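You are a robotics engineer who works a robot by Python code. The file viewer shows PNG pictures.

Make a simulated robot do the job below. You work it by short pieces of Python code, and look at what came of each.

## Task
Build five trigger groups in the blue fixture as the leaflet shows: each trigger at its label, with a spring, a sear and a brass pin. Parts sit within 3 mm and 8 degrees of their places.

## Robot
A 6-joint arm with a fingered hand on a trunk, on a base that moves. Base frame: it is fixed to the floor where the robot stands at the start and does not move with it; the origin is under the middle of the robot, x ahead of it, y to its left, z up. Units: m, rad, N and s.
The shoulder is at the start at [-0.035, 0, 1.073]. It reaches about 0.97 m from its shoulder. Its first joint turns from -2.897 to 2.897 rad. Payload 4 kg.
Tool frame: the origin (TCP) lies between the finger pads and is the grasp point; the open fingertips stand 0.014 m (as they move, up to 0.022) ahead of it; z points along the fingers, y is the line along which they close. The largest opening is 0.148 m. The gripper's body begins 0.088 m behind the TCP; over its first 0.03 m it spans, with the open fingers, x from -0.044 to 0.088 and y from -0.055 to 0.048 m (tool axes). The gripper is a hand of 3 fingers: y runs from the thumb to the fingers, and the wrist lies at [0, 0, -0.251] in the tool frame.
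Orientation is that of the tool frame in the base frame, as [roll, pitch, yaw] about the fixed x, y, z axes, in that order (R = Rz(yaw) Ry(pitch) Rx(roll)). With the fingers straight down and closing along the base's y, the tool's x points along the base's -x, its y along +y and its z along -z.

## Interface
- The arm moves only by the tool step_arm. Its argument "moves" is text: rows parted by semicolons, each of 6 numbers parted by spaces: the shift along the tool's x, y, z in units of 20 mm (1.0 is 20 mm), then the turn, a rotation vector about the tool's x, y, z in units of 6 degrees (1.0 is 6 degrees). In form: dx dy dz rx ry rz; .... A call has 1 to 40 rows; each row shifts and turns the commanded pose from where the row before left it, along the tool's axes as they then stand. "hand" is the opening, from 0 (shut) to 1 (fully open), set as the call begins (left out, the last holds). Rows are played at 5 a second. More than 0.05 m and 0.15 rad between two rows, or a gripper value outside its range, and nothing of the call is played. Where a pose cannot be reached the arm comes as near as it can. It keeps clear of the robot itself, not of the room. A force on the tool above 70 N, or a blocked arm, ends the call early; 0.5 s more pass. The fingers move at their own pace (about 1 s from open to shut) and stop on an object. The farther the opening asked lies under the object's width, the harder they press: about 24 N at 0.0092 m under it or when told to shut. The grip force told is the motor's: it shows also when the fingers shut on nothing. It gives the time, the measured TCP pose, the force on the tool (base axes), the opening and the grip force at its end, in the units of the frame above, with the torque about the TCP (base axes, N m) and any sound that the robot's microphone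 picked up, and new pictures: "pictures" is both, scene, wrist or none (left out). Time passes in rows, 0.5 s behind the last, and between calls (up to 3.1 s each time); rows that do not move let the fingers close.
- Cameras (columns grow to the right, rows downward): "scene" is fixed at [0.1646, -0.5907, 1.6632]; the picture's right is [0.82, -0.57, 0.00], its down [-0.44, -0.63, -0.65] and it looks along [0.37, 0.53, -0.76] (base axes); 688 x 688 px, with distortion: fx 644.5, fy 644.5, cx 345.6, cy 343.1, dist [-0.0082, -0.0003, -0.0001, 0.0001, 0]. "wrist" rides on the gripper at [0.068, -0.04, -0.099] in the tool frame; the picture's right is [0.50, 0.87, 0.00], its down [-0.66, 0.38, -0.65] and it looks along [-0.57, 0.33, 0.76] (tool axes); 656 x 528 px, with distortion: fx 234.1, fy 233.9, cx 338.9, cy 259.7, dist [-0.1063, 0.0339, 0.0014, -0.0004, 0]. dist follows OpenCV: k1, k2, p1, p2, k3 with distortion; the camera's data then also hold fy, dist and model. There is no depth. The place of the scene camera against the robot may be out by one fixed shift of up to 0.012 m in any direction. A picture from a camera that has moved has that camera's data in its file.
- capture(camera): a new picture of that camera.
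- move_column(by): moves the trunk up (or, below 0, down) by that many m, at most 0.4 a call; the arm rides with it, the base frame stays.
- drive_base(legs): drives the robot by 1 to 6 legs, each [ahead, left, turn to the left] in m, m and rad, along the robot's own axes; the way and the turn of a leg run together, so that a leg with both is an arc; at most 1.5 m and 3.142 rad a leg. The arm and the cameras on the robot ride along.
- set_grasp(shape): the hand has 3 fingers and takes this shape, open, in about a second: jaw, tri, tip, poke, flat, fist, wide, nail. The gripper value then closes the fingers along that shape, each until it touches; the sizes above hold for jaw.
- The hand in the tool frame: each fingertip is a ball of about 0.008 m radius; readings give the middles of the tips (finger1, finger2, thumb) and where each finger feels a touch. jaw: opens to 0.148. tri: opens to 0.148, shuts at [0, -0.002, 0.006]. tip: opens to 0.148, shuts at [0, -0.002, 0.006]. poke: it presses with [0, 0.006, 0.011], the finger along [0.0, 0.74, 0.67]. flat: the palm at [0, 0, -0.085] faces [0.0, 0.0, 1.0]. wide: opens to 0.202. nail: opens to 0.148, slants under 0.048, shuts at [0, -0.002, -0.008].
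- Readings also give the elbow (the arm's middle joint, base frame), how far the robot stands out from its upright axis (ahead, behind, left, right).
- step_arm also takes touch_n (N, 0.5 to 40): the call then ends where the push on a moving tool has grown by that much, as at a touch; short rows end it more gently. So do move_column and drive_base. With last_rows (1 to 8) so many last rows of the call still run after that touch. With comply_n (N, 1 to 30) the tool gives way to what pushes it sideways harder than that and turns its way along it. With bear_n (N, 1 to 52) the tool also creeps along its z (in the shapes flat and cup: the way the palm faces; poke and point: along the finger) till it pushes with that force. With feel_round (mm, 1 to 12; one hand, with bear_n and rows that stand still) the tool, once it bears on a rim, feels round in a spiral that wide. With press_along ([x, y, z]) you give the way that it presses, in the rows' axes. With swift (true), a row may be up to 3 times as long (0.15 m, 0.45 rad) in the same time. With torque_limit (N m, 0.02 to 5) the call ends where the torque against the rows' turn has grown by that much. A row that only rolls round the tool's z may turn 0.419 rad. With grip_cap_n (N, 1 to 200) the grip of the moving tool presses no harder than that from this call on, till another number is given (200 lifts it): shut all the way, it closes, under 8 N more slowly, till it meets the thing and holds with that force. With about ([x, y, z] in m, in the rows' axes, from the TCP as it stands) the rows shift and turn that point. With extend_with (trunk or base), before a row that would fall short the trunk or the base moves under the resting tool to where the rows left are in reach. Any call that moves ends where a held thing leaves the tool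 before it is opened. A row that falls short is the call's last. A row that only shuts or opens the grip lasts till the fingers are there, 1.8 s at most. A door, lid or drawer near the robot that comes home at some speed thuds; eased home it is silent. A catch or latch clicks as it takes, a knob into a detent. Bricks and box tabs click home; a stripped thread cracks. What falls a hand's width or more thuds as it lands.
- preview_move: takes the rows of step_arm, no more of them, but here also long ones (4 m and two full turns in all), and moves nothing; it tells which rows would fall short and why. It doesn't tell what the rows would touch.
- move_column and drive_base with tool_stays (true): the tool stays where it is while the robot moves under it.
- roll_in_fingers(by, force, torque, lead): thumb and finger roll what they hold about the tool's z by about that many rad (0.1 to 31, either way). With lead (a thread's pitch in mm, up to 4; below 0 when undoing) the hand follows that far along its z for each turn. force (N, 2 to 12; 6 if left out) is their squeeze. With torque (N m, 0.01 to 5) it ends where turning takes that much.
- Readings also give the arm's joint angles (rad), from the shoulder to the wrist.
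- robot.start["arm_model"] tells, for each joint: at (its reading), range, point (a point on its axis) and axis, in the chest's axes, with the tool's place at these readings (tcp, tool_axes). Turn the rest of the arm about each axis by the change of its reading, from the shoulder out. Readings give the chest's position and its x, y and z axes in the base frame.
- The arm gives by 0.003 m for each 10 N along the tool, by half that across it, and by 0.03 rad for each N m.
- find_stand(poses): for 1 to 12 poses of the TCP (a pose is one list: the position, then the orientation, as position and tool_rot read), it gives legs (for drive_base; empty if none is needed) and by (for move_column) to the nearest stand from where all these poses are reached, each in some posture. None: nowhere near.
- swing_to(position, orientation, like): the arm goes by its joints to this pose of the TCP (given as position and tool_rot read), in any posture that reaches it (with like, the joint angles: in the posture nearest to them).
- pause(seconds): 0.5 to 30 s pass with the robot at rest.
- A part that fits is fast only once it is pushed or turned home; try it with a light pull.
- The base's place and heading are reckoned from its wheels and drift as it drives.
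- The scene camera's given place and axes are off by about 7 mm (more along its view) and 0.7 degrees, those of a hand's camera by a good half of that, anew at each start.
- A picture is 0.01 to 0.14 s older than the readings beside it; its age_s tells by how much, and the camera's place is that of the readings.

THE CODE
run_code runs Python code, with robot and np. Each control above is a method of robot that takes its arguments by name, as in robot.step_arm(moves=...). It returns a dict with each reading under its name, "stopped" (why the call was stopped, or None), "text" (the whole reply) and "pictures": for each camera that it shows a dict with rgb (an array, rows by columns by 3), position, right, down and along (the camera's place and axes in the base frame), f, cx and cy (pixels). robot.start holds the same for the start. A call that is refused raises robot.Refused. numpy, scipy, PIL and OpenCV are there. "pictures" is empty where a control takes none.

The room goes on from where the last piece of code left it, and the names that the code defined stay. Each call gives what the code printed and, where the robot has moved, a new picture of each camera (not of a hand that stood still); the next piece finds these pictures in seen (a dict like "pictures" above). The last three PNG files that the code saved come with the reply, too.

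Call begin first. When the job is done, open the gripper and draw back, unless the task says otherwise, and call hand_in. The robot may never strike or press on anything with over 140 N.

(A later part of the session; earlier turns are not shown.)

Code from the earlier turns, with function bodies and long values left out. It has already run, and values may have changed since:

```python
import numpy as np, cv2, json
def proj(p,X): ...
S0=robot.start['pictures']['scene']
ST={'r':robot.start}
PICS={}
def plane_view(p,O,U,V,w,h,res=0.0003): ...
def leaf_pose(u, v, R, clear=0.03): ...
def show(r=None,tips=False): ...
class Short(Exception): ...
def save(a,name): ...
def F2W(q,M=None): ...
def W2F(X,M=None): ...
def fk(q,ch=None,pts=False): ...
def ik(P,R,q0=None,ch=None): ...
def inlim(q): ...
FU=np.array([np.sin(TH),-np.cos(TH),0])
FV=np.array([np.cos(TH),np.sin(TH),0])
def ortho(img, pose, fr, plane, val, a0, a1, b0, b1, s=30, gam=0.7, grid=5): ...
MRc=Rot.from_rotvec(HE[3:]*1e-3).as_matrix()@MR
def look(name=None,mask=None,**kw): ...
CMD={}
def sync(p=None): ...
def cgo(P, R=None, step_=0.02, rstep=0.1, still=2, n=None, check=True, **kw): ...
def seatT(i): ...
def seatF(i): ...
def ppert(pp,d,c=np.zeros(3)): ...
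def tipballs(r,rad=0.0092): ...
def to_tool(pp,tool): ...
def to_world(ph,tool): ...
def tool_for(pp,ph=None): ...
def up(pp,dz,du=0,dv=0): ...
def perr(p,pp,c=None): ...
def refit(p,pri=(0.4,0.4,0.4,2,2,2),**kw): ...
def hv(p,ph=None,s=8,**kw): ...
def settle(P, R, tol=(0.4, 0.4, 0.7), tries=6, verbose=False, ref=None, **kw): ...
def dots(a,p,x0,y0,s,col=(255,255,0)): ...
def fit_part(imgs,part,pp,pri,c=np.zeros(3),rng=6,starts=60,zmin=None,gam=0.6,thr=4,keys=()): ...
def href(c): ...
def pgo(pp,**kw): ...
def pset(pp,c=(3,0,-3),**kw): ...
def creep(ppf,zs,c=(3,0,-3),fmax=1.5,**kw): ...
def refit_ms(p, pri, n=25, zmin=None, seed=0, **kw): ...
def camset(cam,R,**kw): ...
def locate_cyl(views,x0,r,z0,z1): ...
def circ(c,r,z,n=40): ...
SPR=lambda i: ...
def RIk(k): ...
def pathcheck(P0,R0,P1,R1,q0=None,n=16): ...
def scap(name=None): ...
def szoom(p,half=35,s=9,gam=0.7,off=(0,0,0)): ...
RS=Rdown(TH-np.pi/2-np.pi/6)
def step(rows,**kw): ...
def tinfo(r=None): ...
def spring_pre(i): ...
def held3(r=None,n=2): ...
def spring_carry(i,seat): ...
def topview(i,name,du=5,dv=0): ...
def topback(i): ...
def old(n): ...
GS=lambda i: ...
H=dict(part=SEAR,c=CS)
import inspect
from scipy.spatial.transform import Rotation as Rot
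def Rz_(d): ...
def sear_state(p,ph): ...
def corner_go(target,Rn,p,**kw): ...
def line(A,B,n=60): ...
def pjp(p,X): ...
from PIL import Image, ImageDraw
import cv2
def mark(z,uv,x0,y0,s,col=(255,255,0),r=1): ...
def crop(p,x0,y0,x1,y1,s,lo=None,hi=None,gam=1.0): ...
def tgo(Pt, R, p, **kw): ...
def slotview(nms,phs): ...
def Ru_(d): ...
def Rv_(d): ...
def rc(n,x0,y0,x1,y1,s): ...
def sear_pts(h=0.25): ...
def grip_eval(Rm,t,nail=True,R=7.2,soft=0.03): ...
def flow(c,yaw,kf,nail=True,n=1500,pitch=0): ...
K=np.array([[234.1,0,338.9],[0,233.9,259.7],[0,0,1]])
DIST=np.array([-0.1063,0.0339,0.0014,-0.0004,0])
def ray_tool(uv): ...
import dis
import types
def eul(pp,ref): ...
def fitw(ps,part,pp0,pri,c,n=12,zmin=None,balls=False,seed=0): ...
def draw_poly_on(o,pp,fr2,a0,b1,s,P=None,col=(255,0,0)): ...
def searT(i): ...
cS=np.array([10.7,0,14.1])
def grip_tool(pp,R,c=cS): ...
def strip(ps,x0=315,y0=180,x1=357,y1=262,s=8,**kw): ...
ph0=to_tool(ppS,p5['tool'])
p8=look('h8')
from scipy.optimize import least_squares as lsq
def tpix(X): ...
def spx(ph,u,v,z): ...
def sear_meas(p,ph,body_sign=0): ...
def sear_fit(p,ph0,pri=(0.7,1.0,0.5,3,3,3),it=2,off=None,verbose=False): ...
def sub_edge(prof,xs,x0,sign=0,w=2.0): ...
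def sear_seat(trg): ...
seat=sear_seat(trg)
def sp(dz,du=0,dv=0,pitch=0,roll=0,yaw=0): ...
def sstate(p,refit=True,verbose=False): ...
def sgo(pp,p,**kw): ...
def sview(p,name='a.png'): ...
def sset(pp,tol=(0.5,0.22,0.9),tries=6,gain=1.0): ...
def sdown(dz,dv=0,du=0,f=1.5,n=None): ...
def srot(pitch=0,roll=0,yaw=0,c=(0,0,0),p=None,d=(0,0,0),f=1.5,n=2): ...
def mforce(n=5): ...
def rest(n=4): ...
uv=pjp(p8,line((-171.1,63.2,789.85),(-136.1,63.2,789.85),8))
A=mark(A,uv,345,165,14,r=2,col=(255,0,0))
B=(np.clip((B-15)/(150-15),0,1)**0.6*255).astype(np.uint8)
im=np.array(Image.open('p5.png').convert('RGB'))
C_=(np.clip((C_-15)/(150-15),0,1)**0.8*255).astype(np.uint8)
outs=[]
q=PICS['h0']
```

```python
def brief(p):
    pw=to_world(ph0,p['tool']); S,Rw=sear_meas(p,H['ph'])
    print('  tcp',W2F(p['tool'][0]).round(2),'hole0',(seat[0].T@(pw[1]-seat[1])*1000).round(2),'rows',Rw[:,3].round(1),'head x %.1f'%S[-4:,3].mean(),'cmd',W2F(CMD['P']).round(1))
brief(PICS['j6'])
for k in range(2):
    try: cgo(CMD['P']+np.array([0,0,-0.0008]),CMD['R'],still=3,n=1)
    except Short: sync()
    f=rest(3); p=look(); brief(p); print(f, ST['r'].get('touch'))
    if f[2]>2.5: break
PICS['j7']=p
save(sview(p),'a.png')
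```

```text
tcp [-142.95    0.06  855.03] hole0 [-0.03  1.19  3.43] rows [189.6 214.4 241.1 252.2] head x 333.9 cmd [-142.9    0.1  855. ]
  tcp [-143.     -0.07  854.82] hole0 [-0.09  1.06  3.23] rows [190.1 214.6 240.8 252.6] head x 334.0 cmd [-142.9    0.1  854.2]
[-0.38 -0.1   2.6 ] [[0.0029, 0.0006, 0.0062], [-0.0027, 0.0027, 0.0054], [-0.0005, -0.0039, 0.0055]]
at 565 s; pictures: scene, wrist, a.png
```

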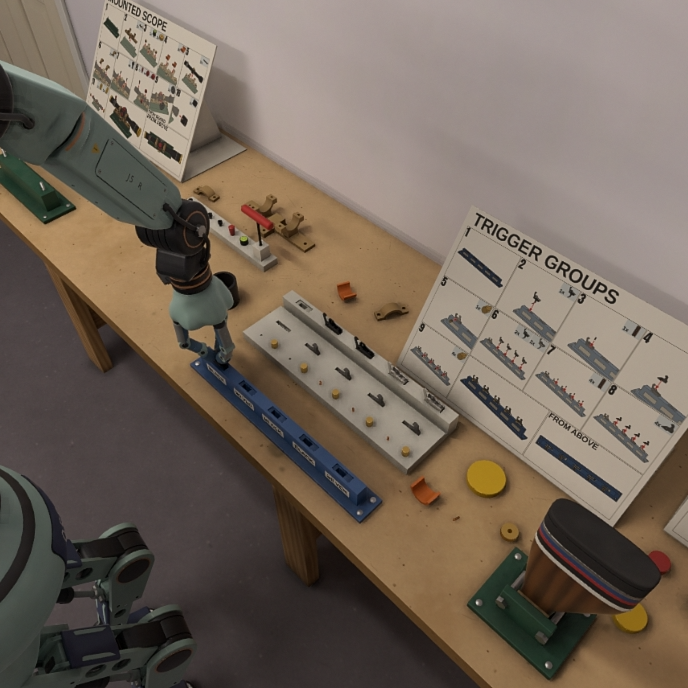

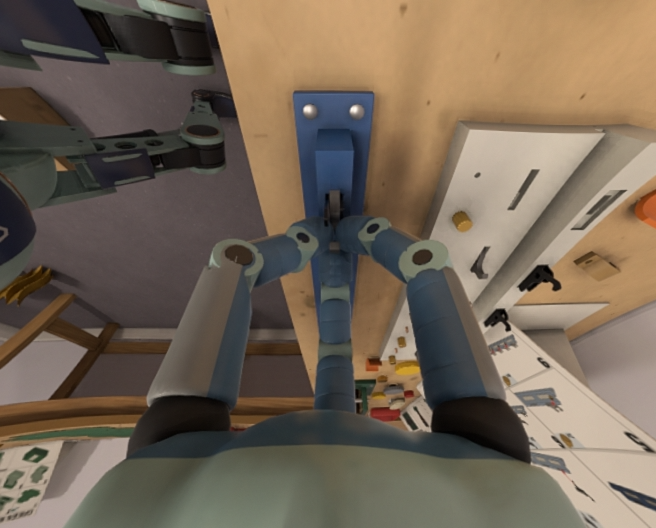

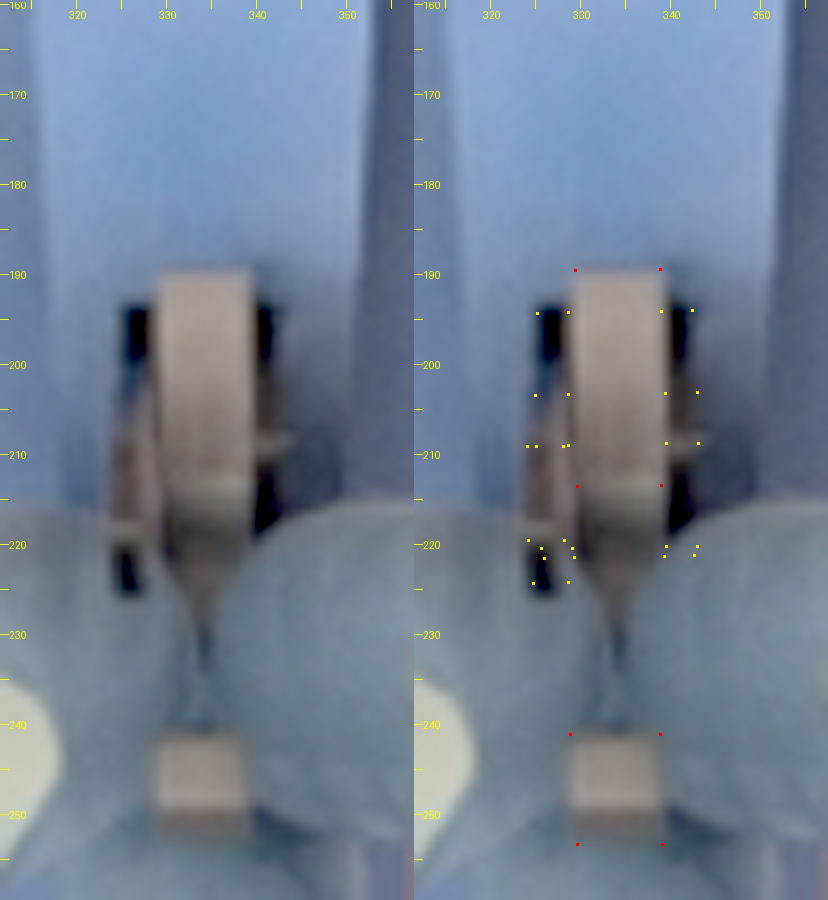

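```python
def nudge(d=(0,0,0),pitch=0,roll=0,yaw=0,c=cS,n=1,still=1):
    p=look(); pw=to_world(H['ph'],p['tool']); X=pw[0]@np.array(c)/1000+pw[1]
    dR=seat[0]@Rot.from_euler('ZYX',[yaw,pitch,roll],degrees=True).as_matrix()@seat[0].T
    Pl=p['tool'][0]; Pn=X+dR@(Pl-X)+seat[0]@np.array(d)/1000
    cgo(CMD['P']+Pn-Pl,dR@CMD['R'],still=still,n=n)
nudge((0,-0.1,2.2),roll=-2.0,pitch=1.5)
p=look(); brief(p); sstate(p); A=sview(p)
ok,p,x=sdown(3.0,f=1.5,n=3); brief(p); print(rest(3))
PICS['j8']=p
save(np.hstack([A[:,A.shape[1]//2:],sview(p)]),'a.png')
```

```text
tcp [-143.31    1.    855.99] hole0 [-0.96  1.31  4.62] rows [189.1 214.1 240.3 252.2] head x 333.7 cmd [-142.8    0.2  856.4]
  hole [-0.66  0.25  5.63] v nose 0.01 mid 0.23 rear 0.53 head 0.50 ypr [ 1.  -4.6 -0.3] F [-0.5  0.4  0.1] w 0.0023
t 566.5 p [0.3737, 0.0779, 0.8554] rot [3.111, 0.077, 1.239] F [-0.5, -0.7, 1.3] T [0.0, 0.0, 0.0] w 0.0013 gf 3.9 stop stopped in row 4: the force on the tool changed by as much as was asked; the commanded pose now lies on the row's line, as far along as the tool got {'touch': [[0.0028, 0.0004, 0.0065], [-0.0032, 0.0006, 0.006], [0.0004, -0.0041, 0.0064]], 'stopped in row 4': "the force on the tool changed by as much as was asked; the commanded pose now lies on the row's line, as far along as the tool got"}
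  TOUCH
  hole [-0.37  0.59  4.99] v nose 0.38 mid 0.63 rear 0.94 head 0.58 ypr [ 1.1 -4.4  0.4] F [-0.5 -0.7  1.3] w 0.0013
  tcp [-142.84    0.78  855.3 ] hole0 [-0.51  1.08  3.93] rows [188.9 213.7 240.4 252.1] head x 334.1 cmd [-142.8    0.8  855.3]
[-0.14 -0.19  0.71]
at 567 s; pictures: scene, wrist, a.png
```

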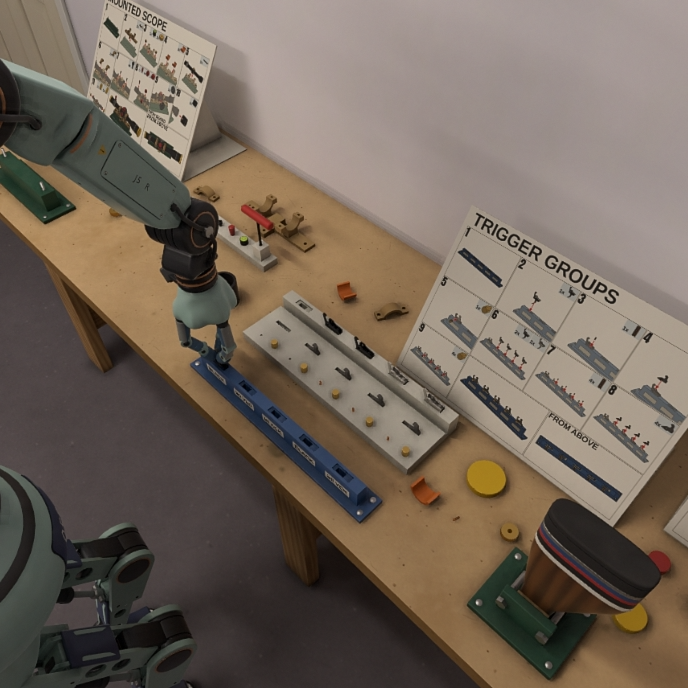

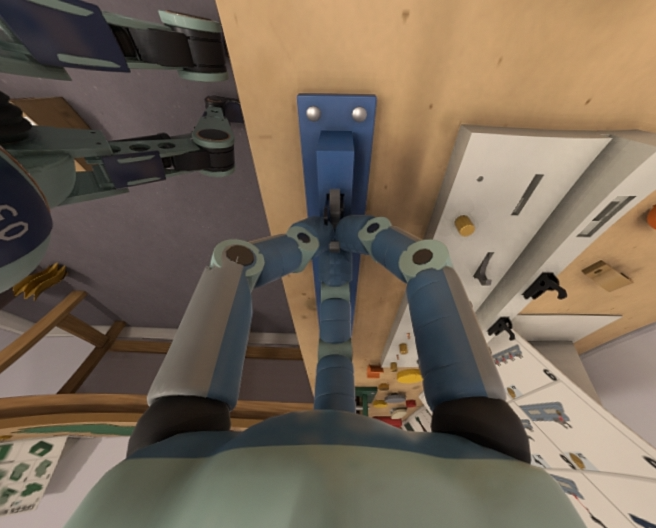

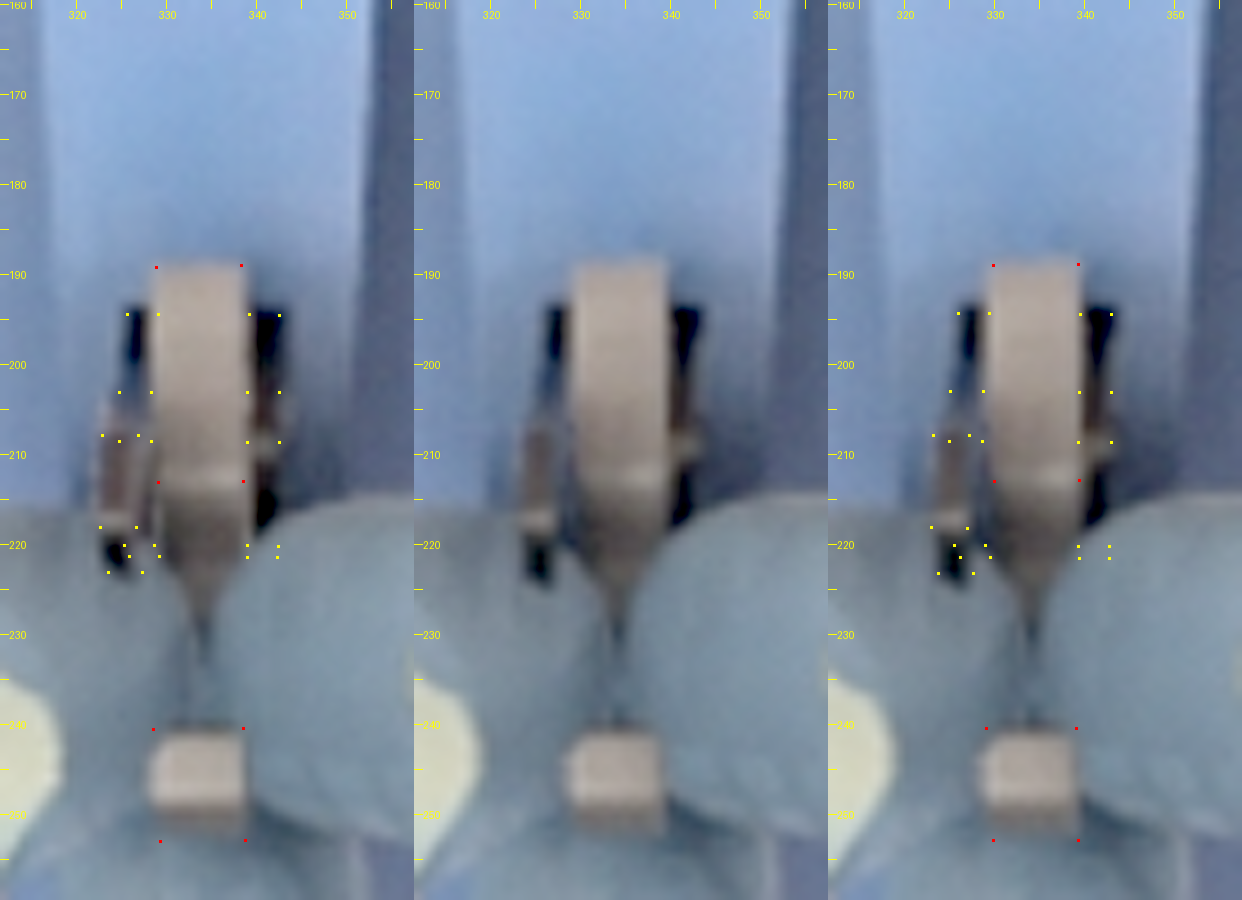

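```python
PK=np.array([12.7,0,-1.2])
def sear_fit(p,ph0_,pri=(0.7,1.0,0.5,3,3,3),it=2,off=np.array([0,-1.0,0,0.2]),verbose=False,inch=True):
    ph=ph0_; pri=np.array(pri,float)
    for k in range(it):
        S,Rw=sear_meas(p,ph)
        wt=np.clip(S[:,4]/8,0,1)
        if inch: wt[[4,6,8]]=0; wt[9]*=0.3
        sg=np.sign(S[:,1]); hd=(S[:,2]>15)
        def res(d):
            q=ppert(ph0_,d[:6],cS)
            a=np.array([spx(q,*s[:3])[0]-s[3] for s in S])+sg*np.where(hd,d[7],d[6]); b=np.array([spx(q,*s[:3])[1]-s[3] for s in Rw])-off
            return np.r_[a/0.25*wt,b/0.4*np.clip(Rw[:,4]/4,0,1),d[:6]/pri,(d[6:]-0.5)/0.5]
        s=lsq(res,np.r_[np.zeros(6),0.5,0.5],loss='soft_l1'); ph=ppert(ph0_,s.x[:6],cS)
    if verbose: print('res',(s.fun[:14]*0.25).round(2),(s.fun[14:18]*0.4).round(2),s.x[6:].round(2))
    return ph,s.x[:6]
PHG={'ph':ph0}
def sstate(p,refit=True,verbose=False):
    if refit:
        ph,d=sear_fit(p,H['ph'],pri=(1,1.0,1,3,3,3),verbose=False,it=1)
        # re-anchor: prior is the first grip, moved sideways to the present estimate
        g=PHG['ph']; dd=g[0].T@((ph[0]@cS/1000+ph[1])-(g[0]@cS/1000+g[1]))*1000
        rv=Rot.from_matrix(g[0].T@ph[0]).as_rotvec(degrees=True)
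        base=ppert(g,np.array([0,dd[1],0,rv[0]*0.7,0,rv[2]*0.7]),cS)
        ph,d=sear_fit(p,base,pri=(0.6,1.0,0.3,2,2,2),verbose=verbose,it=2); H['ph']=ph
    pw=to_world(H['ph'],p['tool'])
    rel=lambda c:(seat[0].T@(pw[0]@np.array(c)/1000+pw[1]-seat[1])*1000-np.array(c))
    e=eul(pw,seat)
    print('  pocket',rel(PK).round(2),'hole',rel((0,0,0)).round(2),'v nose %.2f head %.2f'%(rel((-13,0,-3.9))[1],rel((9,0,20))[1]),'ypr',e.round(1),'Fz',np.round(ST['r']['force'][2],1))
    ST['pk']=rel(PK)
    return pw
for n in ['j2','j3','j5','j6','j7','j8']: sstate(PICS[n],verbose=False)
def attempt(du,dv,top=7.5,zgoal=1.5):
    p=look(); sstate(p); x=ST['pk']
    if x[2]<top-1:
        nudge((np.clip(du-x[0],-2.5,2.5)*0.8,np.clip(dv-x[1],-1,1)*0.8,top-x[2]),n=2); p=look(); sstate(p); x=ST['pk']
    for k in range(9):
        e=np.array([du,dv])-x[:2]
        big=(abs(e[0])>0.4 or abs(e[1])>0.3)
        dz=0.35 if (big and x[2]<6.3 and x[2]>4.8 and k<6) else 1.0
        g=np.where(np.abs(e)<0.15,0,e)*0.6*(x[2]>3.5)
        try: cgo(CMD['P']+seat[0]@np.array([np.clip(g[0],-1,1),np.clip(g[1],-0.6,0.6),-dz])/1000,CMD['R'],still=2,n=1,touch_n=1.5); ok=True
        except Short: sync(); ok=False
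        p=look(); sstate(p); x=ST['pk']
        if not ok: return False,p
        if x[2]<5:
            f=rest(2)
            if f[2]>1.0: print('  force',f); return False,p
        if x[2]<zgoal: return True,p
    return None,p
ok,p=attempt(0,-0.15); print(ok); PICS['j9']=p
save(sview(p),'a.png')
```

```text
pocket [ 0.68 -0.17 13.03] hole [ 0.62 -0.22 11.82] v nose -0.40 head 0.28 ypr [ 0.4 -5.4 -1.3] Fz 0.3
  pocket [2.02 0.17 7.18] hole [ 2.02 -0.49  5.  ] v nose -0.95 head -0.89 ypr [ 2.8 -9.8  1.9] Fz 0.3
  pocket [1.01 0.41 4.36] hole [ 0.97 -0.06  3.27] v nose -0.50 head 0.09 ypr [ 2.1 -4.9  0.3] Fz 0.3
  pocket [ 1.   -0.27  4.05] hole [ 0.95 -0.15  3.25] v nose 0.01 head -0.33 ypr [-0.6 -3.6  0.3] Fz 0.3
  pocket [ 1.45 -0.21  3.96] hole [ 1.39 -0.19  2.84] v nose -0.10 head -0.43 ypr [-0.2 -5.   0.6] Fz 0.3
  pocket [0.14 0.3  4.26] hole [0.11 0.15 3.76] v nose -0.03 head 0.39 ypr [ 0.7 -2.2 -0.4] Fz 0.3
  pocket [-0.19  0.49  4.24] hole [-0.22  0.25  3.88] v nose 0.01 head 0.39 ypr [ 1.1 -1.6  0. ] Fz 0.3
  pocket [ 1.13 -0.04  8.16] hole [ 1.09 -0.16  7.55] v nose -0.25 head -0.21 ypr [ 0.5 -2.8  0.4] Fz 0.1
  pocket [0.77 0.91 7.02] hole [0.72 0.82 6.35] v nose 0.77 head 0.74 ypr [ 0.3 -3.   0.4] Fz 0.4
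  pocket [-0.71 -0.33  5.9 ] hole [-0.74 -0.17  5.6 ] v nose -0.08 head 0.01 ypr [-0.7 -1.4 -0.8] Fz 0.3
  pocket [-0.74 -0.16  5.91] hole [-0.77 -0.1   5.58] v nose -0.09 head 0.05 ypr [-0.2 -1.5 -0.5] Fz -0.2
  pocket [ 0.38 -0.61  4.47] hole [ 0.35 -0.71  4.06] v nose -0.88 head -0.40 ypr [ 0.5 -1.8 -0.7] Fz -0.1
  pocket [ 0.75 -0.34  3.9 ] hole [ 0.7  -0.13  3.1 ] v nose -0.26 head 1.15 ypr [-0.6 -3.6 -3.9] Fz -0.8
t 575.8 p [0.3724, 0.0786, 0.8545] rot [3.111, 0.077, 1.239] F [0.01, -0.52, 1.84] T [0.01, -0.02, 0.01] w 0.0034 gf 3.8 stop stopped in row 3: the force on the tool changed by as much as was asked; the commanded pose now lies on the row's line, as far along as the tool got {'touch': [[0.0025, 0.0008, 0.0065], [-0.0033, 0.002, 0.0055], [0.0014, -0.0037, 0.0061]], 'stopped in row 3': "the force on the tool changed by as much as was asked; the commanded pose now lies on the row's line, as far along as the tool got"}
  pocket [ 0.12 -0.59  3.5 ] hole [ 0.08 -0.41  2.99] v nose -0.40 head 0.17 ypr [-0.6 -2.3 -1.9] Fz 0.2
False
at 576 s; pictures: scene, wrist, a.png
```

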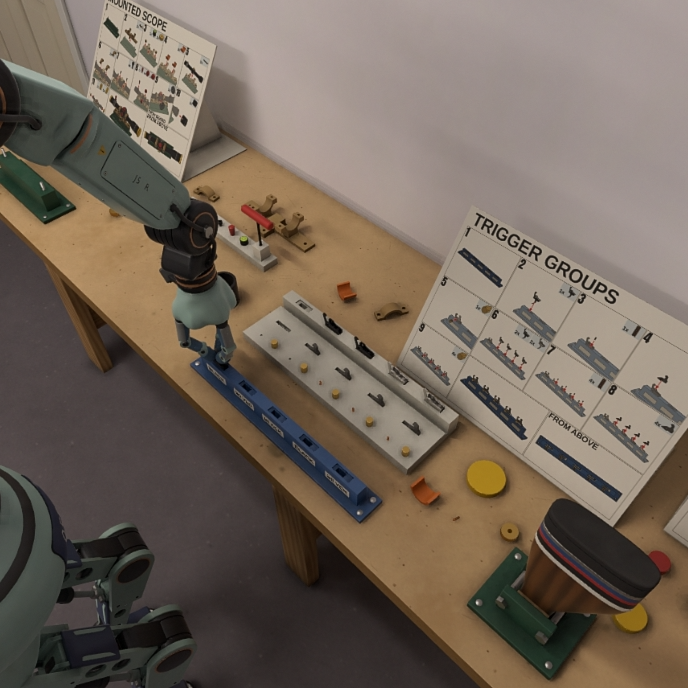

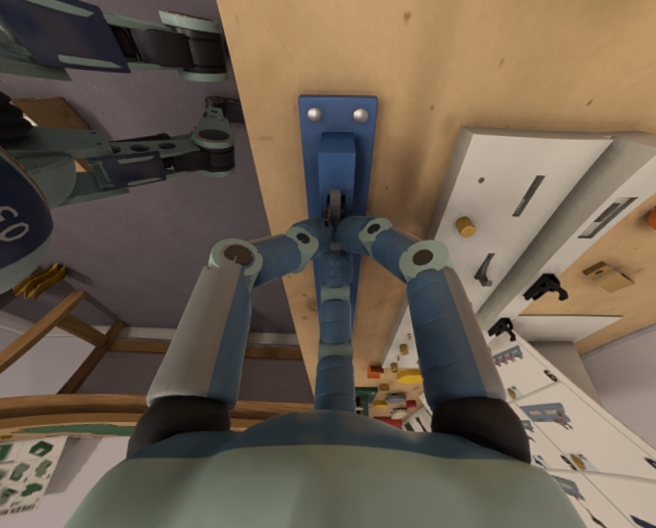

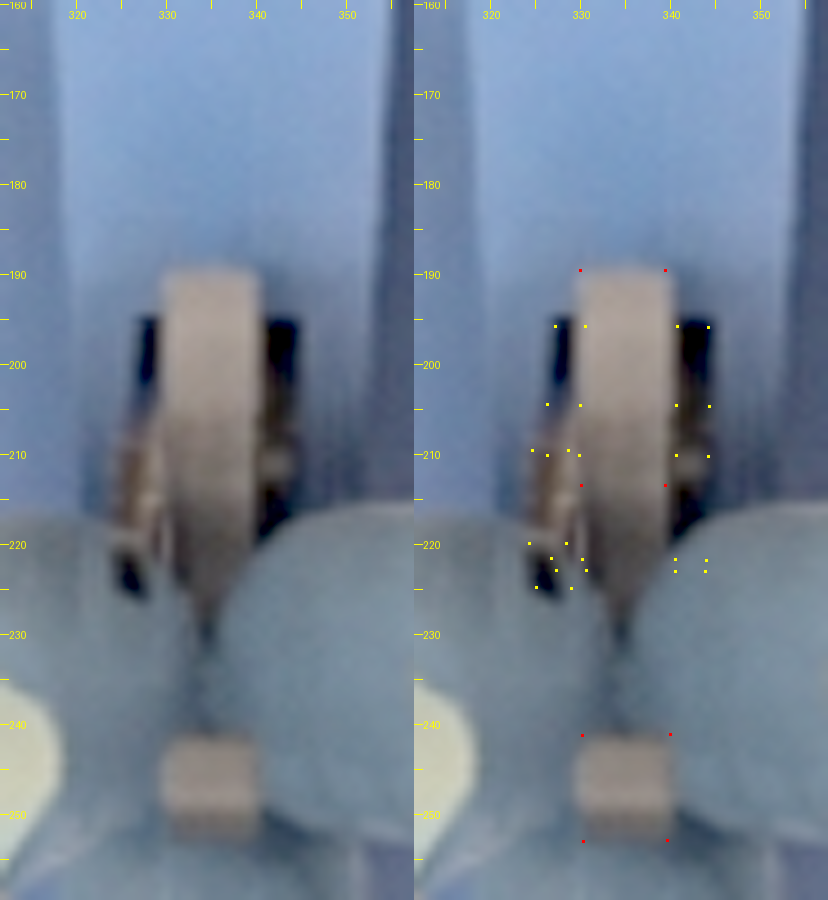

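```python
ok,p=attempt(-1.3,-0.15,top=7.0); print(ok); PICS['j10']=p; brief(p)
save(sview(p),'a.png')
```

```text
pocket [-0.04 -0.75  3.55] hole [-0.07 -0.47  3.09] v nose -0.38 head 0.16 ypr [-1.  -2.1 -2.2] Fz 0.2
  pocket [-0.86  0.92  7.31] hole [-0.91  0.72  6.66] v nose 0.41 head 1.32 ypr [ 1.  -2.9 -1.3] Fz -0.4
  pocket [-0.6  -0.62  6.16] hole [-0.64 -0.49  5.61] v nose -0.48 head -0.07 ypr [-0.5 -2.5 -1.4] Fz 0.5
  pocket [-0.71 -0.23  6.18] hole [-0.75 -0.31  5.65] v nose -0.47 head 0.04 ypr [ 0.4 -2.4 -0.8] Fz 0.3
  pocket [-1.57 -1.04  4.86] hole [-1.6  -0.7   4.36] v nose -0.35 head -0.93 ypr [-1.5 -2.2  0. ] Fz -0.1
  pocket [-1.29  0.79  5.2 ] hole [-1.33  0.48  4.59] v nose 0.13 head 0.86 ypr [ 1.4 -2.7 -0.5] Fz 0.1
  pocket [-1.24 -0.14  4.93] hole [-1.28 -0.25  4.33] v nose -0.50 head 0.39 ypr [ 0.6 -2.7 -1.6] Fz 0.1
  pocket [-0.81  0.47  3.78] hole [-0.84  0.34  3.27] v nose 0.27 head 0.17 ypr [ 0.5 -2.3  0.7] Fz 0.6
t 584.5 p [0.3727, 0.0795, 0.8547] rot [3.111, 0.077, 1.239] F [1.1, -0.1, 1.3] T [0.0, 0.01, 0.01] w 0.0048 gf 4.2 stop stopped in row 2: the force on the tool changed by as much as was asked; the commanded pose now lies on the row's line, as far along as the tool got {'touch': [[0.0029, 0.0009, 0.0054], [-0.0033, 0.0021, 0.0058], [-0.0003, -0.004, 0.0051]], 'stopped in row 2': "the force on the tool changed by as much as was asked; the commanded pose now lies on the row's line, as far along as the tool got"}
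  pocket [0.08 0.48 3.44] hole [0.03 0.33 2.62] v nose 0.23 head 0.23 ypr [ 0.6 -3.7  0.5] Fz 1.3
False
  tcp [-144.38    0.28  854.41] hole0 [-2.08  0.57  3.05] rows [191.  215.6 241.6 253. ] head x 334.6 cmd [-144.4    0.3  854.4]
at 585 s; pictures: scene, wrist, a.png
```

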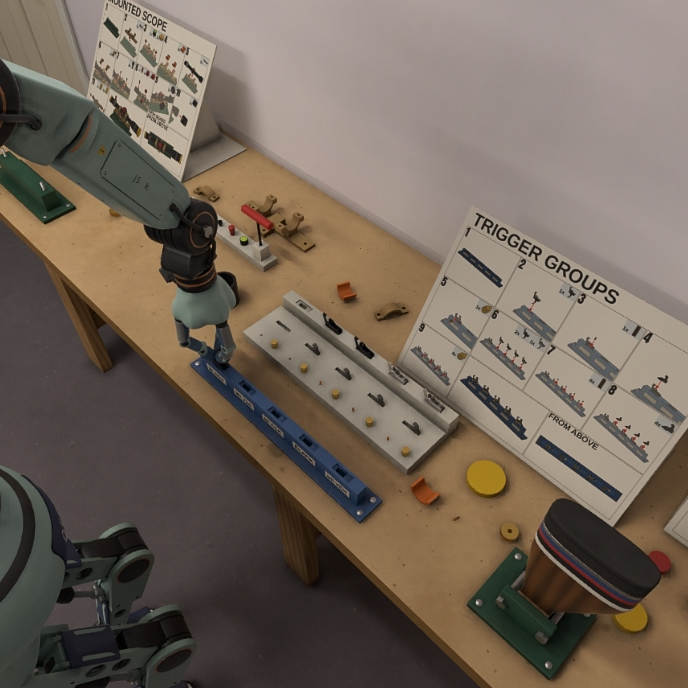

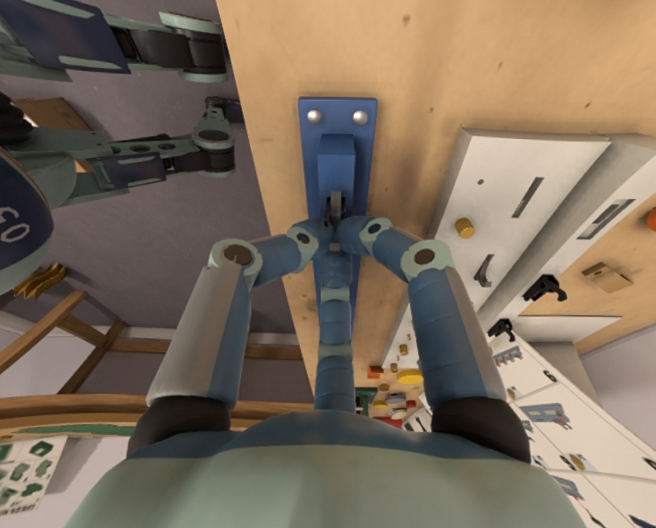

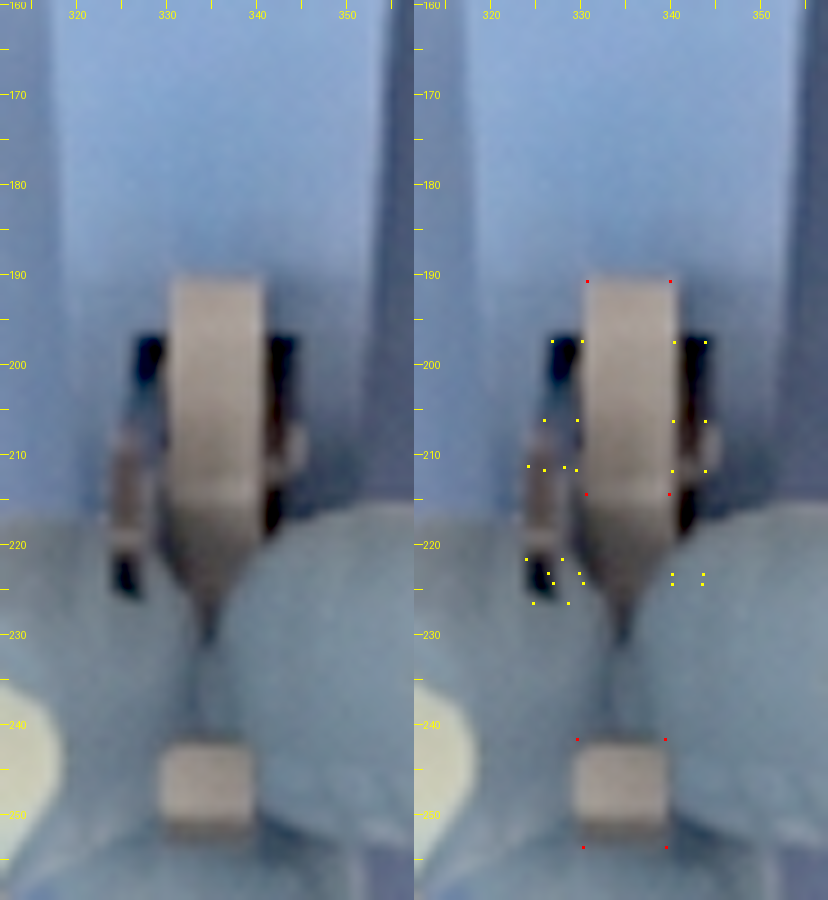

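```python
TAPS=[]
def tap(u_t,v_t=-0.1,lift=2.6,f=1.2):
    p=look(); x0=W2F(p['tool'][0])
    cgo(CMD['P']+np.array([0,0,lift/1000]),CMD['R'],still=0,n=1)
    d=np.array([u_t-x0[0],np.clip(v_t-ST['pk'][1],-0.6,0.6)*0.6,0])
    cgo(CMD['P']+seat[0]@d/1000,CMD['R'],still=1,n=1)
    try: cgo(CMD['P']+np.array([0,0,-(lift+2.2)/1000]),CMD['R'],still=2,n=4,touch_n=f); hit=False
    except Short: sync(); hit=True
    p=look(); sstate(p); x=W2F(p['tool'][0]); S,Rw=sear_meas(p,H['ph'])
    print('TAP tcp',x.round(2),'hit',hit,'rows',Rw[:,3].round(1)); TAPS.append((x,ST['pk'].copy(),hit))
    return hit,p,x
import io,contextlib
def quiet(fn,*a,**k):
    buf=io.StringIO()
    with contextlib.redirect_stdout(buf): r=fn(*a,**k)
    for l in buf.getvalue().splitlines():
        if not l.startswith('t ') : print(l)
    return r
for u_t in [-145.3,-146.3,-142.0,-141.0,-140.0,-139.0]:
    hit,p,x=quiet(tap,u_t)
    if not hit or x[2]<853.0: break
PICS['j11']=p
save(sview(p),'a.png')
```

```text
pocket [-0.84 -0.19  4.16] hole [-0.89 -0.3   3.39] v nose -0.60 head 0.49 ypr [ 0.7 -3.5 -2. ] Fz -0.1
TAP tcp [-144.87   -0.35  855.07] hit True rows [190.4 214.9 241.1 253.1]
  pocket [-2.51  0.11  4.98] hole [-2.56  0.2   4.31] v nose 0.15 head 0.66 ypr [-0.2 -3.  -1.4] Fz 0.6
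TAP tcp [-146.8    -0.13  855.94] hit True rows [191.  215.5 241.9 253.4]
  pocket [2.11 0.69 4.06] hole [2.07 0.59 3.55] v nose 0.32 head 1.33 ypr [ 0.6 -2.3 -1.9] Fz 0.5
TAP tcp [-142.08    0.65  855.03] hit True rows [191.2 215.4 242.2 253.8]
  pocket [ 2.68 -0.14  3.99] hole [ 2.65 -0.29  3.59] v nose -0.68 head 0.77 ypr [ 0.9 -1.8 -2.7] Fz 1.2
TAP tcp [-140.93    0.38  854.93] hit True rows [189.9 215.2 241.6 253.4]
  pocket [ 3.29 -1.48  4.37] hole [ 3.26 -1.18  4.01] v nose -0.97 head -0.97 ypr [-1.3 -1.6 -1.1] Fz 0.2
TAP tcp [-140.37   -0.19  855.43] hit True rows [190.2 215.2 241.9 252.4]
  pocket [3.69 0.52 4.24] hole [3.7  0.24 4.32] v nose -0.02 head 0.27 ypr [1.3 0.3 0.5] Fz 0.8
TAP tcp [-138.56    0.82  855.27] hit True rows [186.6 214.4 241.2 252.6]
at 600 s; pictures: scene, wrist, a.png
```

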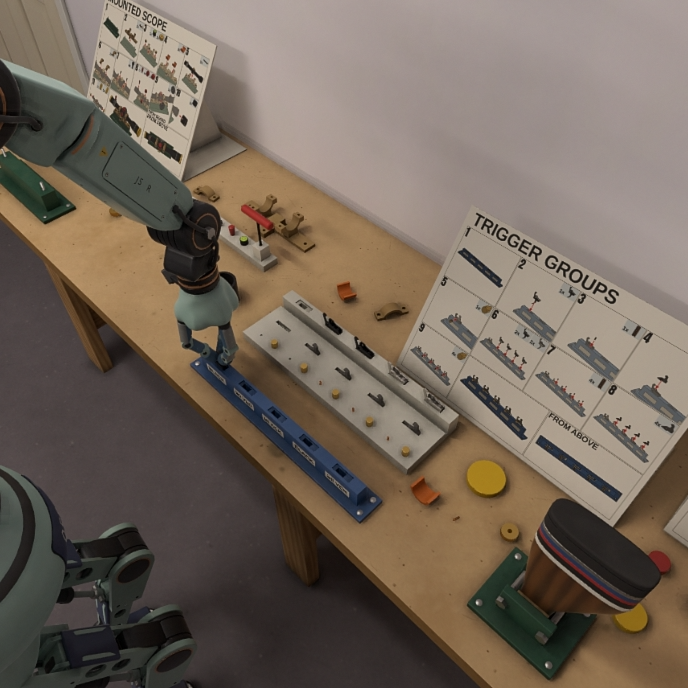

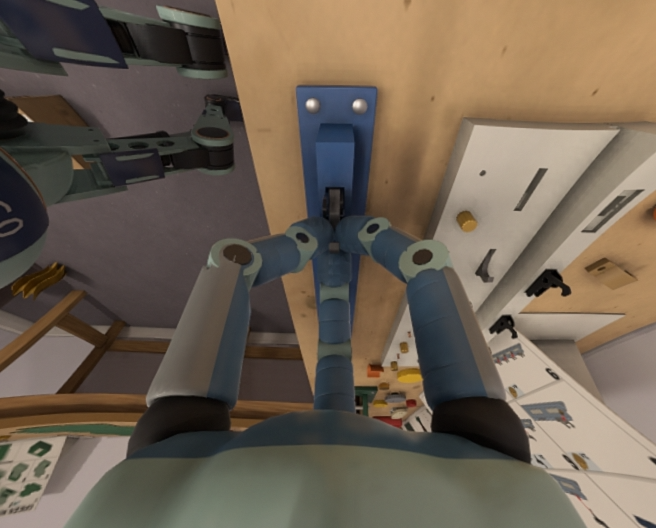

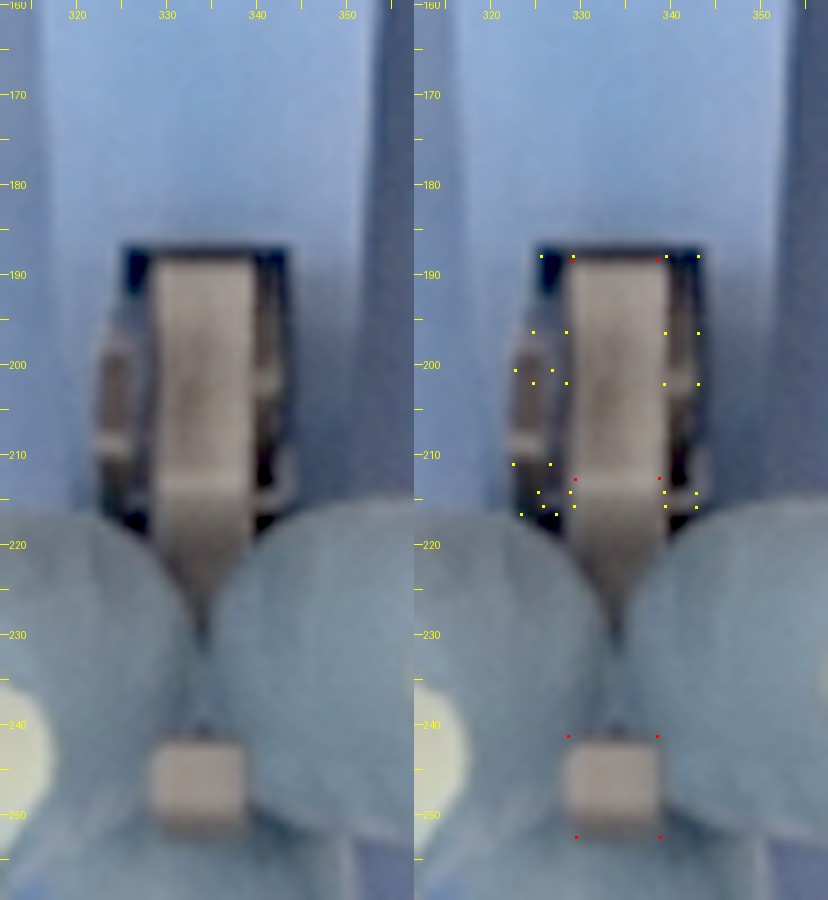

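```python
outs=[]
for n in ['k1','k2','k3','k4','k5']:
    q=PICS[n]
    o=ortho(q['rgb'],q['pose'],F2W,'z',826.4,-147,-129,-7,7,s=30,gam=0.35).astype(float)
    o=cv2.GaussianBlur(o,(0,0),2)
    outs.append(np.clip((o-40)*2.0,0,255).astype(np.uint8))
outs.append(np.zeros_like(outs[0]))
save(np.vstack([np.hstack(outs[:2]),np.hstack(outs[2:4]),np.hstack(outs[4:])]),'a.png')
for n in ['k1','k2','k3','k4','k5']: print(n,W2F(PICS[n]['pose'][1]).round(1))
```

```text
k1 [-140.4    1.1  904.1]
k2 [-122.9    1.4  905.2]
k3 [-139.9   11.   905. ]
k4 [-138.2    0.6  905.1]
k5 [-114.7    0.6  904.8]
at 600 s; pictures: a.png
```

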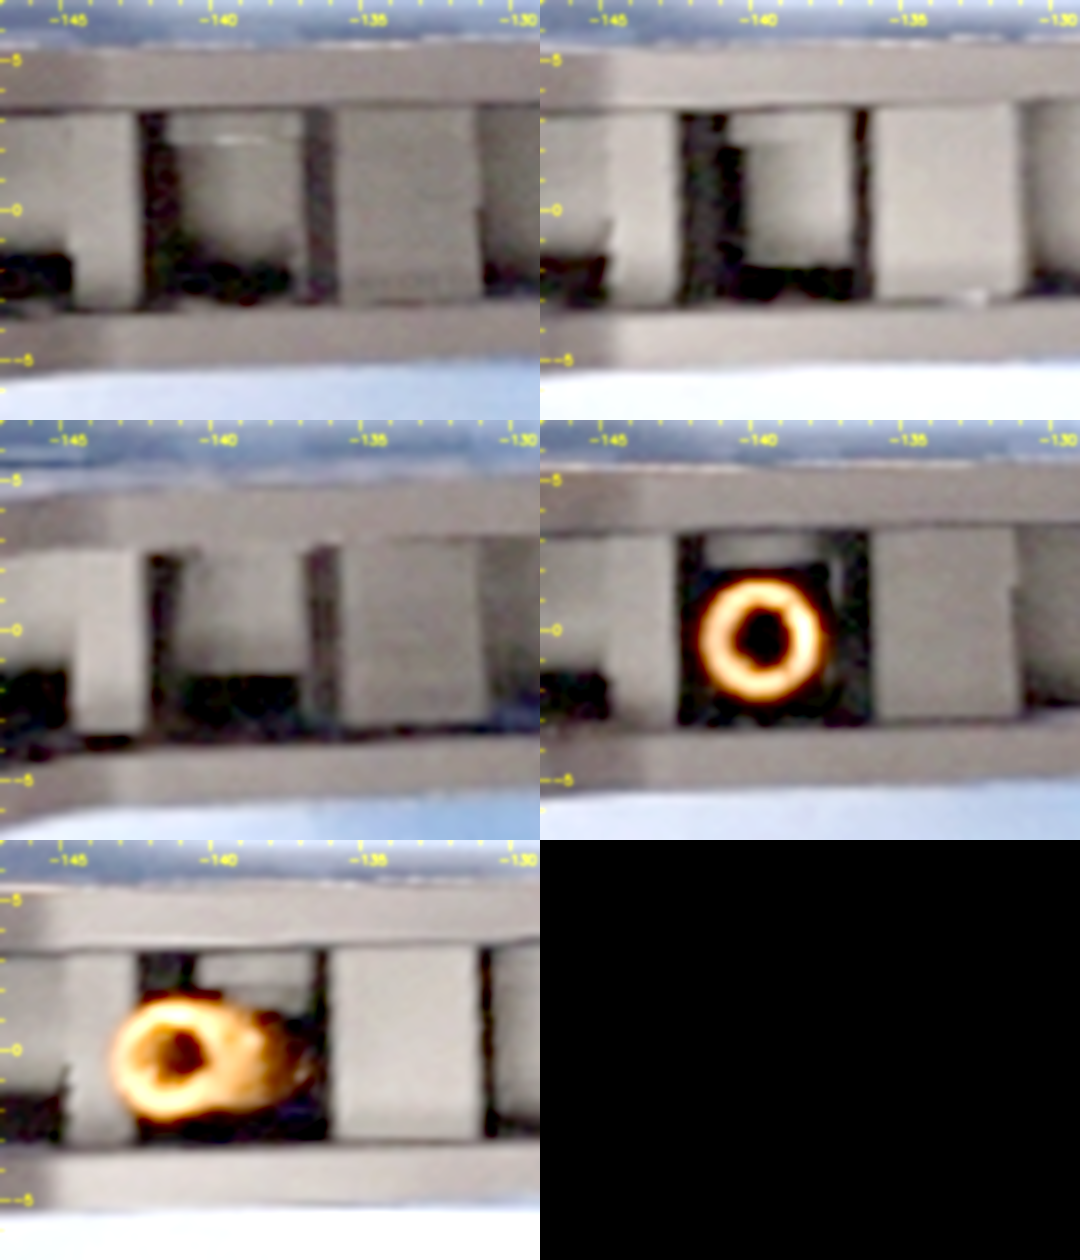

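```python
cgo(CMD['P']+np.array([0,0,0.012])-np.array(FU)*0.002,CMD['R'],step_=0.003,still=0)
cgo(CMD['P']+np.array([0,0,0.020])+np.array(FV)*0.002,CMD['R'],step_=0.007,still=0)
cgo(CMD['P']+np.array([0,0,0.004])+np.array(FU)*0.030,RS,step_=0.010,still=1)
p=look('j12'); sstate(p); show(tips=True)
save(ortho(p['rgb'],p['pose'],F2W,'z',831.5,-168,-120,-10,10,s=22,gam=0.45),'a.png')
for nm in ['PM','RM','PW','RW','PI']: print(nm,np.round(globals()[nm],3))
print(RIk(0).round(3)); 
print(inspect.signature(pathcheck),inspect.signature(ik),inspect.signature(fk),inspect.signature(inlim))
print([ (j['range']) for j in robot.start['arm_model']['joints']] if 'joints' in robot.start['arm_model'] else robot.start['arm_model'])
```

```text
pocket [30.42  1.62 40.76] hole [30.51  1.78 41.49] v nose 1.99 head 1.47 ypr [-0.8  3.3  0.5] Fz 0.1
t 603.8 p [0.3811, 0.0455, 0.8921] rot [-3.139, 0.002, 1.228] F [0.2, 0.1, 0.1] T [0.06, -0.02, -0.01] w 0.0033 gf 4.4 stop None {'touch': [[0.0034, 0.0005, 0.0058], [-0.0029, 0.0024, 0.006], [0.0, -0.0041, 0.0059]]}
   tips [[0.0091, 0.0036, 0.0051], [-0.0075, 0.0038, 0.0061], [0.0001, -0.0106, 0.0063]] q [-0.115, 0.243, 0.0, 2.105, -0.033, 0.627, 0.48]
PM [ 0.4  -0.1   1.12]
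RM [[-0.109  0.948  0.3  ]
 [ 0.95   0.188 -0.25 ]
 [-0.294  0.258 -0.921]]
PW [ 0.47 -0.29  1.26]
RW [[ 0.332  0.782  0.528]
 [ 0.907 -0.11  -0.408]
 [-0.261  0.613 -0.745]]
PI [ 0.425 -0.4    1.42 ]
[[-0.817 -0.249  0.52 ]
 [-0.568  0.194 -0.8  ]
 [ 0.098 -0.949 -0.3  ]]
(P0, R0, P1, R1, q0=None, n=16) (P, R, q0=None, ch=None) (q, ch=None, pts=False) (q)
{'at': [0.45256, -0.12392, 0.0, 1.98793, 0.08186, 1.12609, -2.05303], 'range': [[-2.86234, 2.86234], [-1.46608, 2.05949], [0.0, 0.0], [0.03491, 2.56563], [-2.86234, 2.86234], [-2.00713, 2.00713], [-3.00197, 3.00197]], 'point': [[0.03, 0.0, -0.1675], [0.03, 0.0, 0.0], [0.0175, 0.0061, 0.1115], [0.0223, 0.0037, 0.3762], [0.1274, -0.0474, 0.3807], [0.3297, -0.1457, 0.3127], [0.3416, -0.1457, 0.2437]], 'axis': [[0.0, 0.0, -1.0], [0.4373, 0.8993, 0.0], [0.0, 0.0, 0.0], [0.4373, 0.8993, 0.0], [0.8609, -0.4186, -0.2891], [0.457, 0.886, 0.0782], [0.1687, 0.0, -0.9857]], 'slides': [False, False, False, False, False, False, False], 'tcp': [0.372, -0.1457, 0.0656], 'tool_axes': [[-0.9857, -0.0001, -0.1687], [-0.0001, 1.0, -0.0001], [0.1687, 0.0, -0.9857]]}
at 604 s; pictures: scene, wrist, a.png
```

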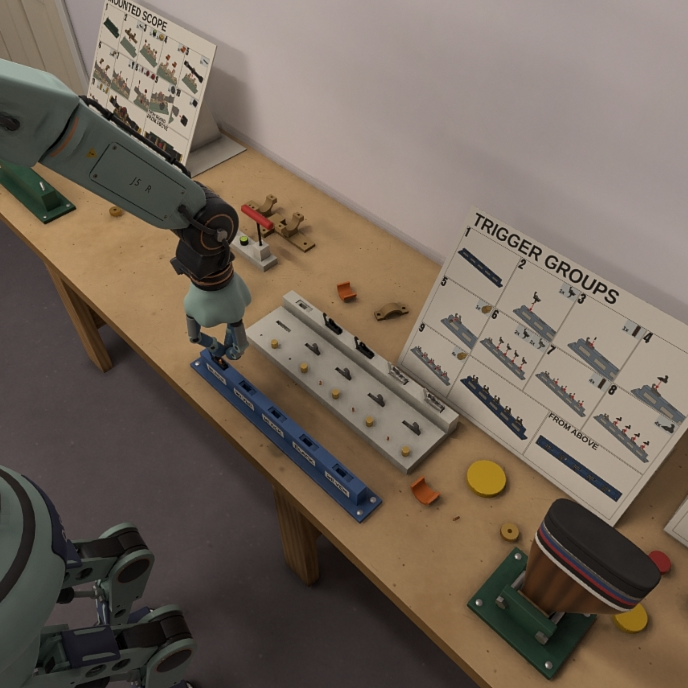

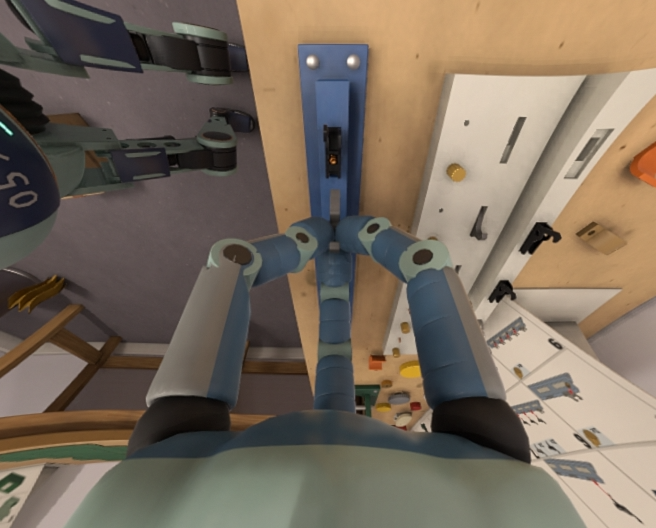

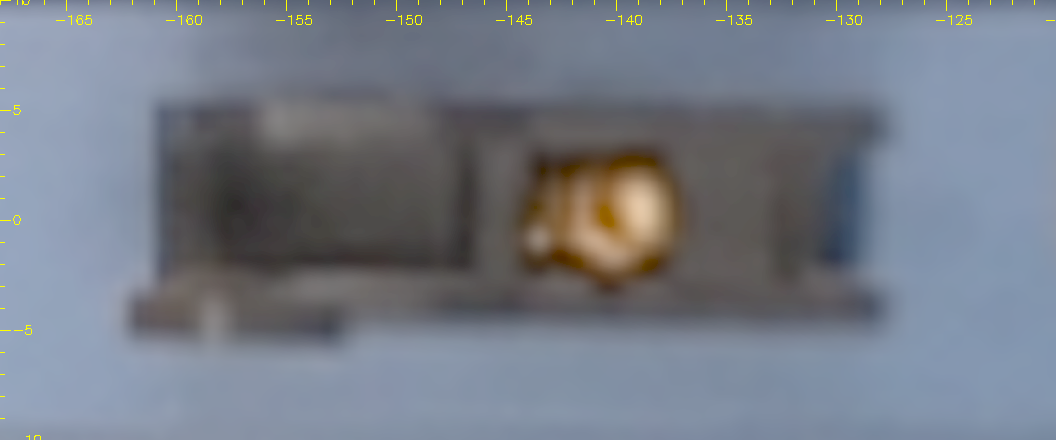

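```python
q0=np.array(ST['r']['joint angles']); print(q0, fk(q0)[0], type(fk(q0,pts=True)), len(fk(q0,pts=True)))
SC=np.array(S0['position']) if isinstance(S0,dict) else None; print(SC)
al=np.array(S0['along'])
rs=np.random.RandomState(0); cands=[]
for i in range(60000):
    q=np.array([rs.uniform(0.1,0.9),rs.uniform(-0.3,0.9),0,rs.uniform(0.6,2.0),rs.uniform(-2.7,2.7),rs.uniform(0.7,1.9),0.0])
    P,R=fk(q)[:2]
    X=P+R[:,2]*0.022; d=SC-X; L=np.linalg.norm(d)
    if L>0.43 or X[0]<0.42: continue
    uv=proj(S0,X).ravel()
    if not(40<uv[0]<648 and 40<uv[1]<648): continue
    ang=np.degrees(np.arccos(R[:,2]@d/L))
    if ang<50: cands.append((L+ang*0.002,L,ang,q,X,uv))
cands.sort(key=lambda c:c[0]); print(len(cands))
for c in cands[:8]: print(round(c[1],3),round(c[2]),c[3].round(2),c[4].round(3),c[5].round(0))
```

```text
[-0.115  0.243  0.     2.105 -0.033  0.627  0.48 ] [0.381  0.0454 0.8922] <class 'tuple'> 3
[ 0.1646 -0.5907  1.6632]
Traceback (most recent call last):
  File "code131", line 10, in <module>
    uv=proj(S0,X).ravel()
       ~~~~^^^^^^
  File "code2", line 11, in proj
    uv,_=cv2.projectPoints(c,np.zeros(3),np.zeros(3),K(p),np.array(p['dist'],float)); return uv.reshape(-1,2)
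                                                     ~^^^
TypeError: 'numpy.ndarray' object is not callable
at 604 s; pictures: none, as the robot has not moved
```

```python
KW=K.copy()
def K(p): return np.array([[p['f'],0,p['cx']],[0,p.get('fy',p['f']),p['cy']],[0,0,1.]])
def ray_tool(uv):
    n=cv2.undistortPoints(np.array([[uv]],float),KW,DIST)[0,0]
    return MRc.T@np.array([n[0],n[1],1.0])
mine=set('crop line rc rest tap strip poly eul mark flow SP ANG EE TT EQ PK DIST e1 n1 et nt A B C_ s z o q r c0 al seat trg sp SC pa pb p ph pw pp e c x d f ok uv pts im outs Rn Rl Rg Pg Pn Pl ct res inf best Ph Rh RF cS CORN Rside q0 q1 rs cands X L P R nudge brief attempt quiet mapc g1 lsq tpix spx time types dis io po t0 h cs kf yaw ph0 ph1 ph2 ph3 p3 p4 p5 p6 p7 p8 p9 s_ off n nm u_t hit TAPS uvs o2 o3 pp0 mforce'.split())
def gl(co):
    out={i.argval for i in dis.get_instructions(co) if i.opname=='LOAD_GLOBAL'}
    for k in co.co_consts:
        if isinstance(k,types.CodeType): out|=gl(k)
    return out
for k_,v_ in list(globals().items()):
    if isinstance(v_,types.FunctionType) and v_.__code__.co_filename.startswith('code'):
        try: idx=int(v_.__code__.co_filename[4:])
        except: continue
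        if idx<80:
            g_=gl(v_.__code__)&mine
            if g_: print(k_,v_.__code__.co_filename,g_)
al=np.array(S0['along'])
rs=np.random.RandomState(0); cands=[]
for i in range(60000):
    q=np.array([rs.uniform(0.1,0.9),rs.uniform(-0.3,0.9),0,rs.uniform(0.6,2.0),rs.uniform(-2.7,2.7),rs.uniform(0.7,1.9),0.0])
    P,R=fk(q)[:2]
    X=P+R[:,2]*0.022; d=SC-X; L=np.linalg.norm(d)
    if L>0.43 or X[0]<0.42: continue
    uv=proj(S0,X).ravel()
    if not(40<uv[0]<648 and 40<uv[1]<648): continue
    ang=np.degrees(np.arccos(R[:,2]@d/L))
    if ang<55: cands.append((L+ang*0.002,L,ang,q,X,uv))
cands.sort(key=lambda c:c[0]); print(len(cands))
for c in cands[:8]: print(round(c[1],3),round(c[2]),c[3].round(2),c[4].round(3),c[5].round(0))
```

```text
sweep code30 {'p', 'q0'}
82
0.332 34 [ 0.39  0.48  0.    0.82 -1.87  1.55  0.  ] [ 0.424 -0.44   1.522] [631.  78.]
0.33 44 [ 0.46  0.29  0.    1.32 -2.13  1.43  0.  ] [ 0.422 -0.442  1.519] [631.  89.]
0.359 34 [ 0.39  0.35  0.    1.28 -2.15  1.62  0.  ] [ 0.428 -0.407  1.505] [571.  83.]
0.374 26 [ 0.46  0.71  0.    0.8  -1.97  1.77  0.  ] [ 0.422 -0.466  1.421] [605. 279.]
0.349 40 [ 0.45  0.62  0.    0.73 -1.77  1.61  0.  ] [ 0.42  -0.481  1.451] [645. 254.]
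0.36 36 [ 0.35  0.38  0.    1.07 -1.84  1.57  0.  ] [ 0.427 -0.418  1.488] [578. 125.]
0.396 18 [ 0.29  0.5   0.    0.99 -1.96  1.83  0.  ] [ 0.43  -0.372  1.468] [509. 119.]
0.376 28 [ 0.37  0.53  0.    0.98 -2.14  1.69  0.  ] [ 0.449 -0.401  1.506] [591.  63.]
at 604 s; pictures: none, as the robot has not moved
```

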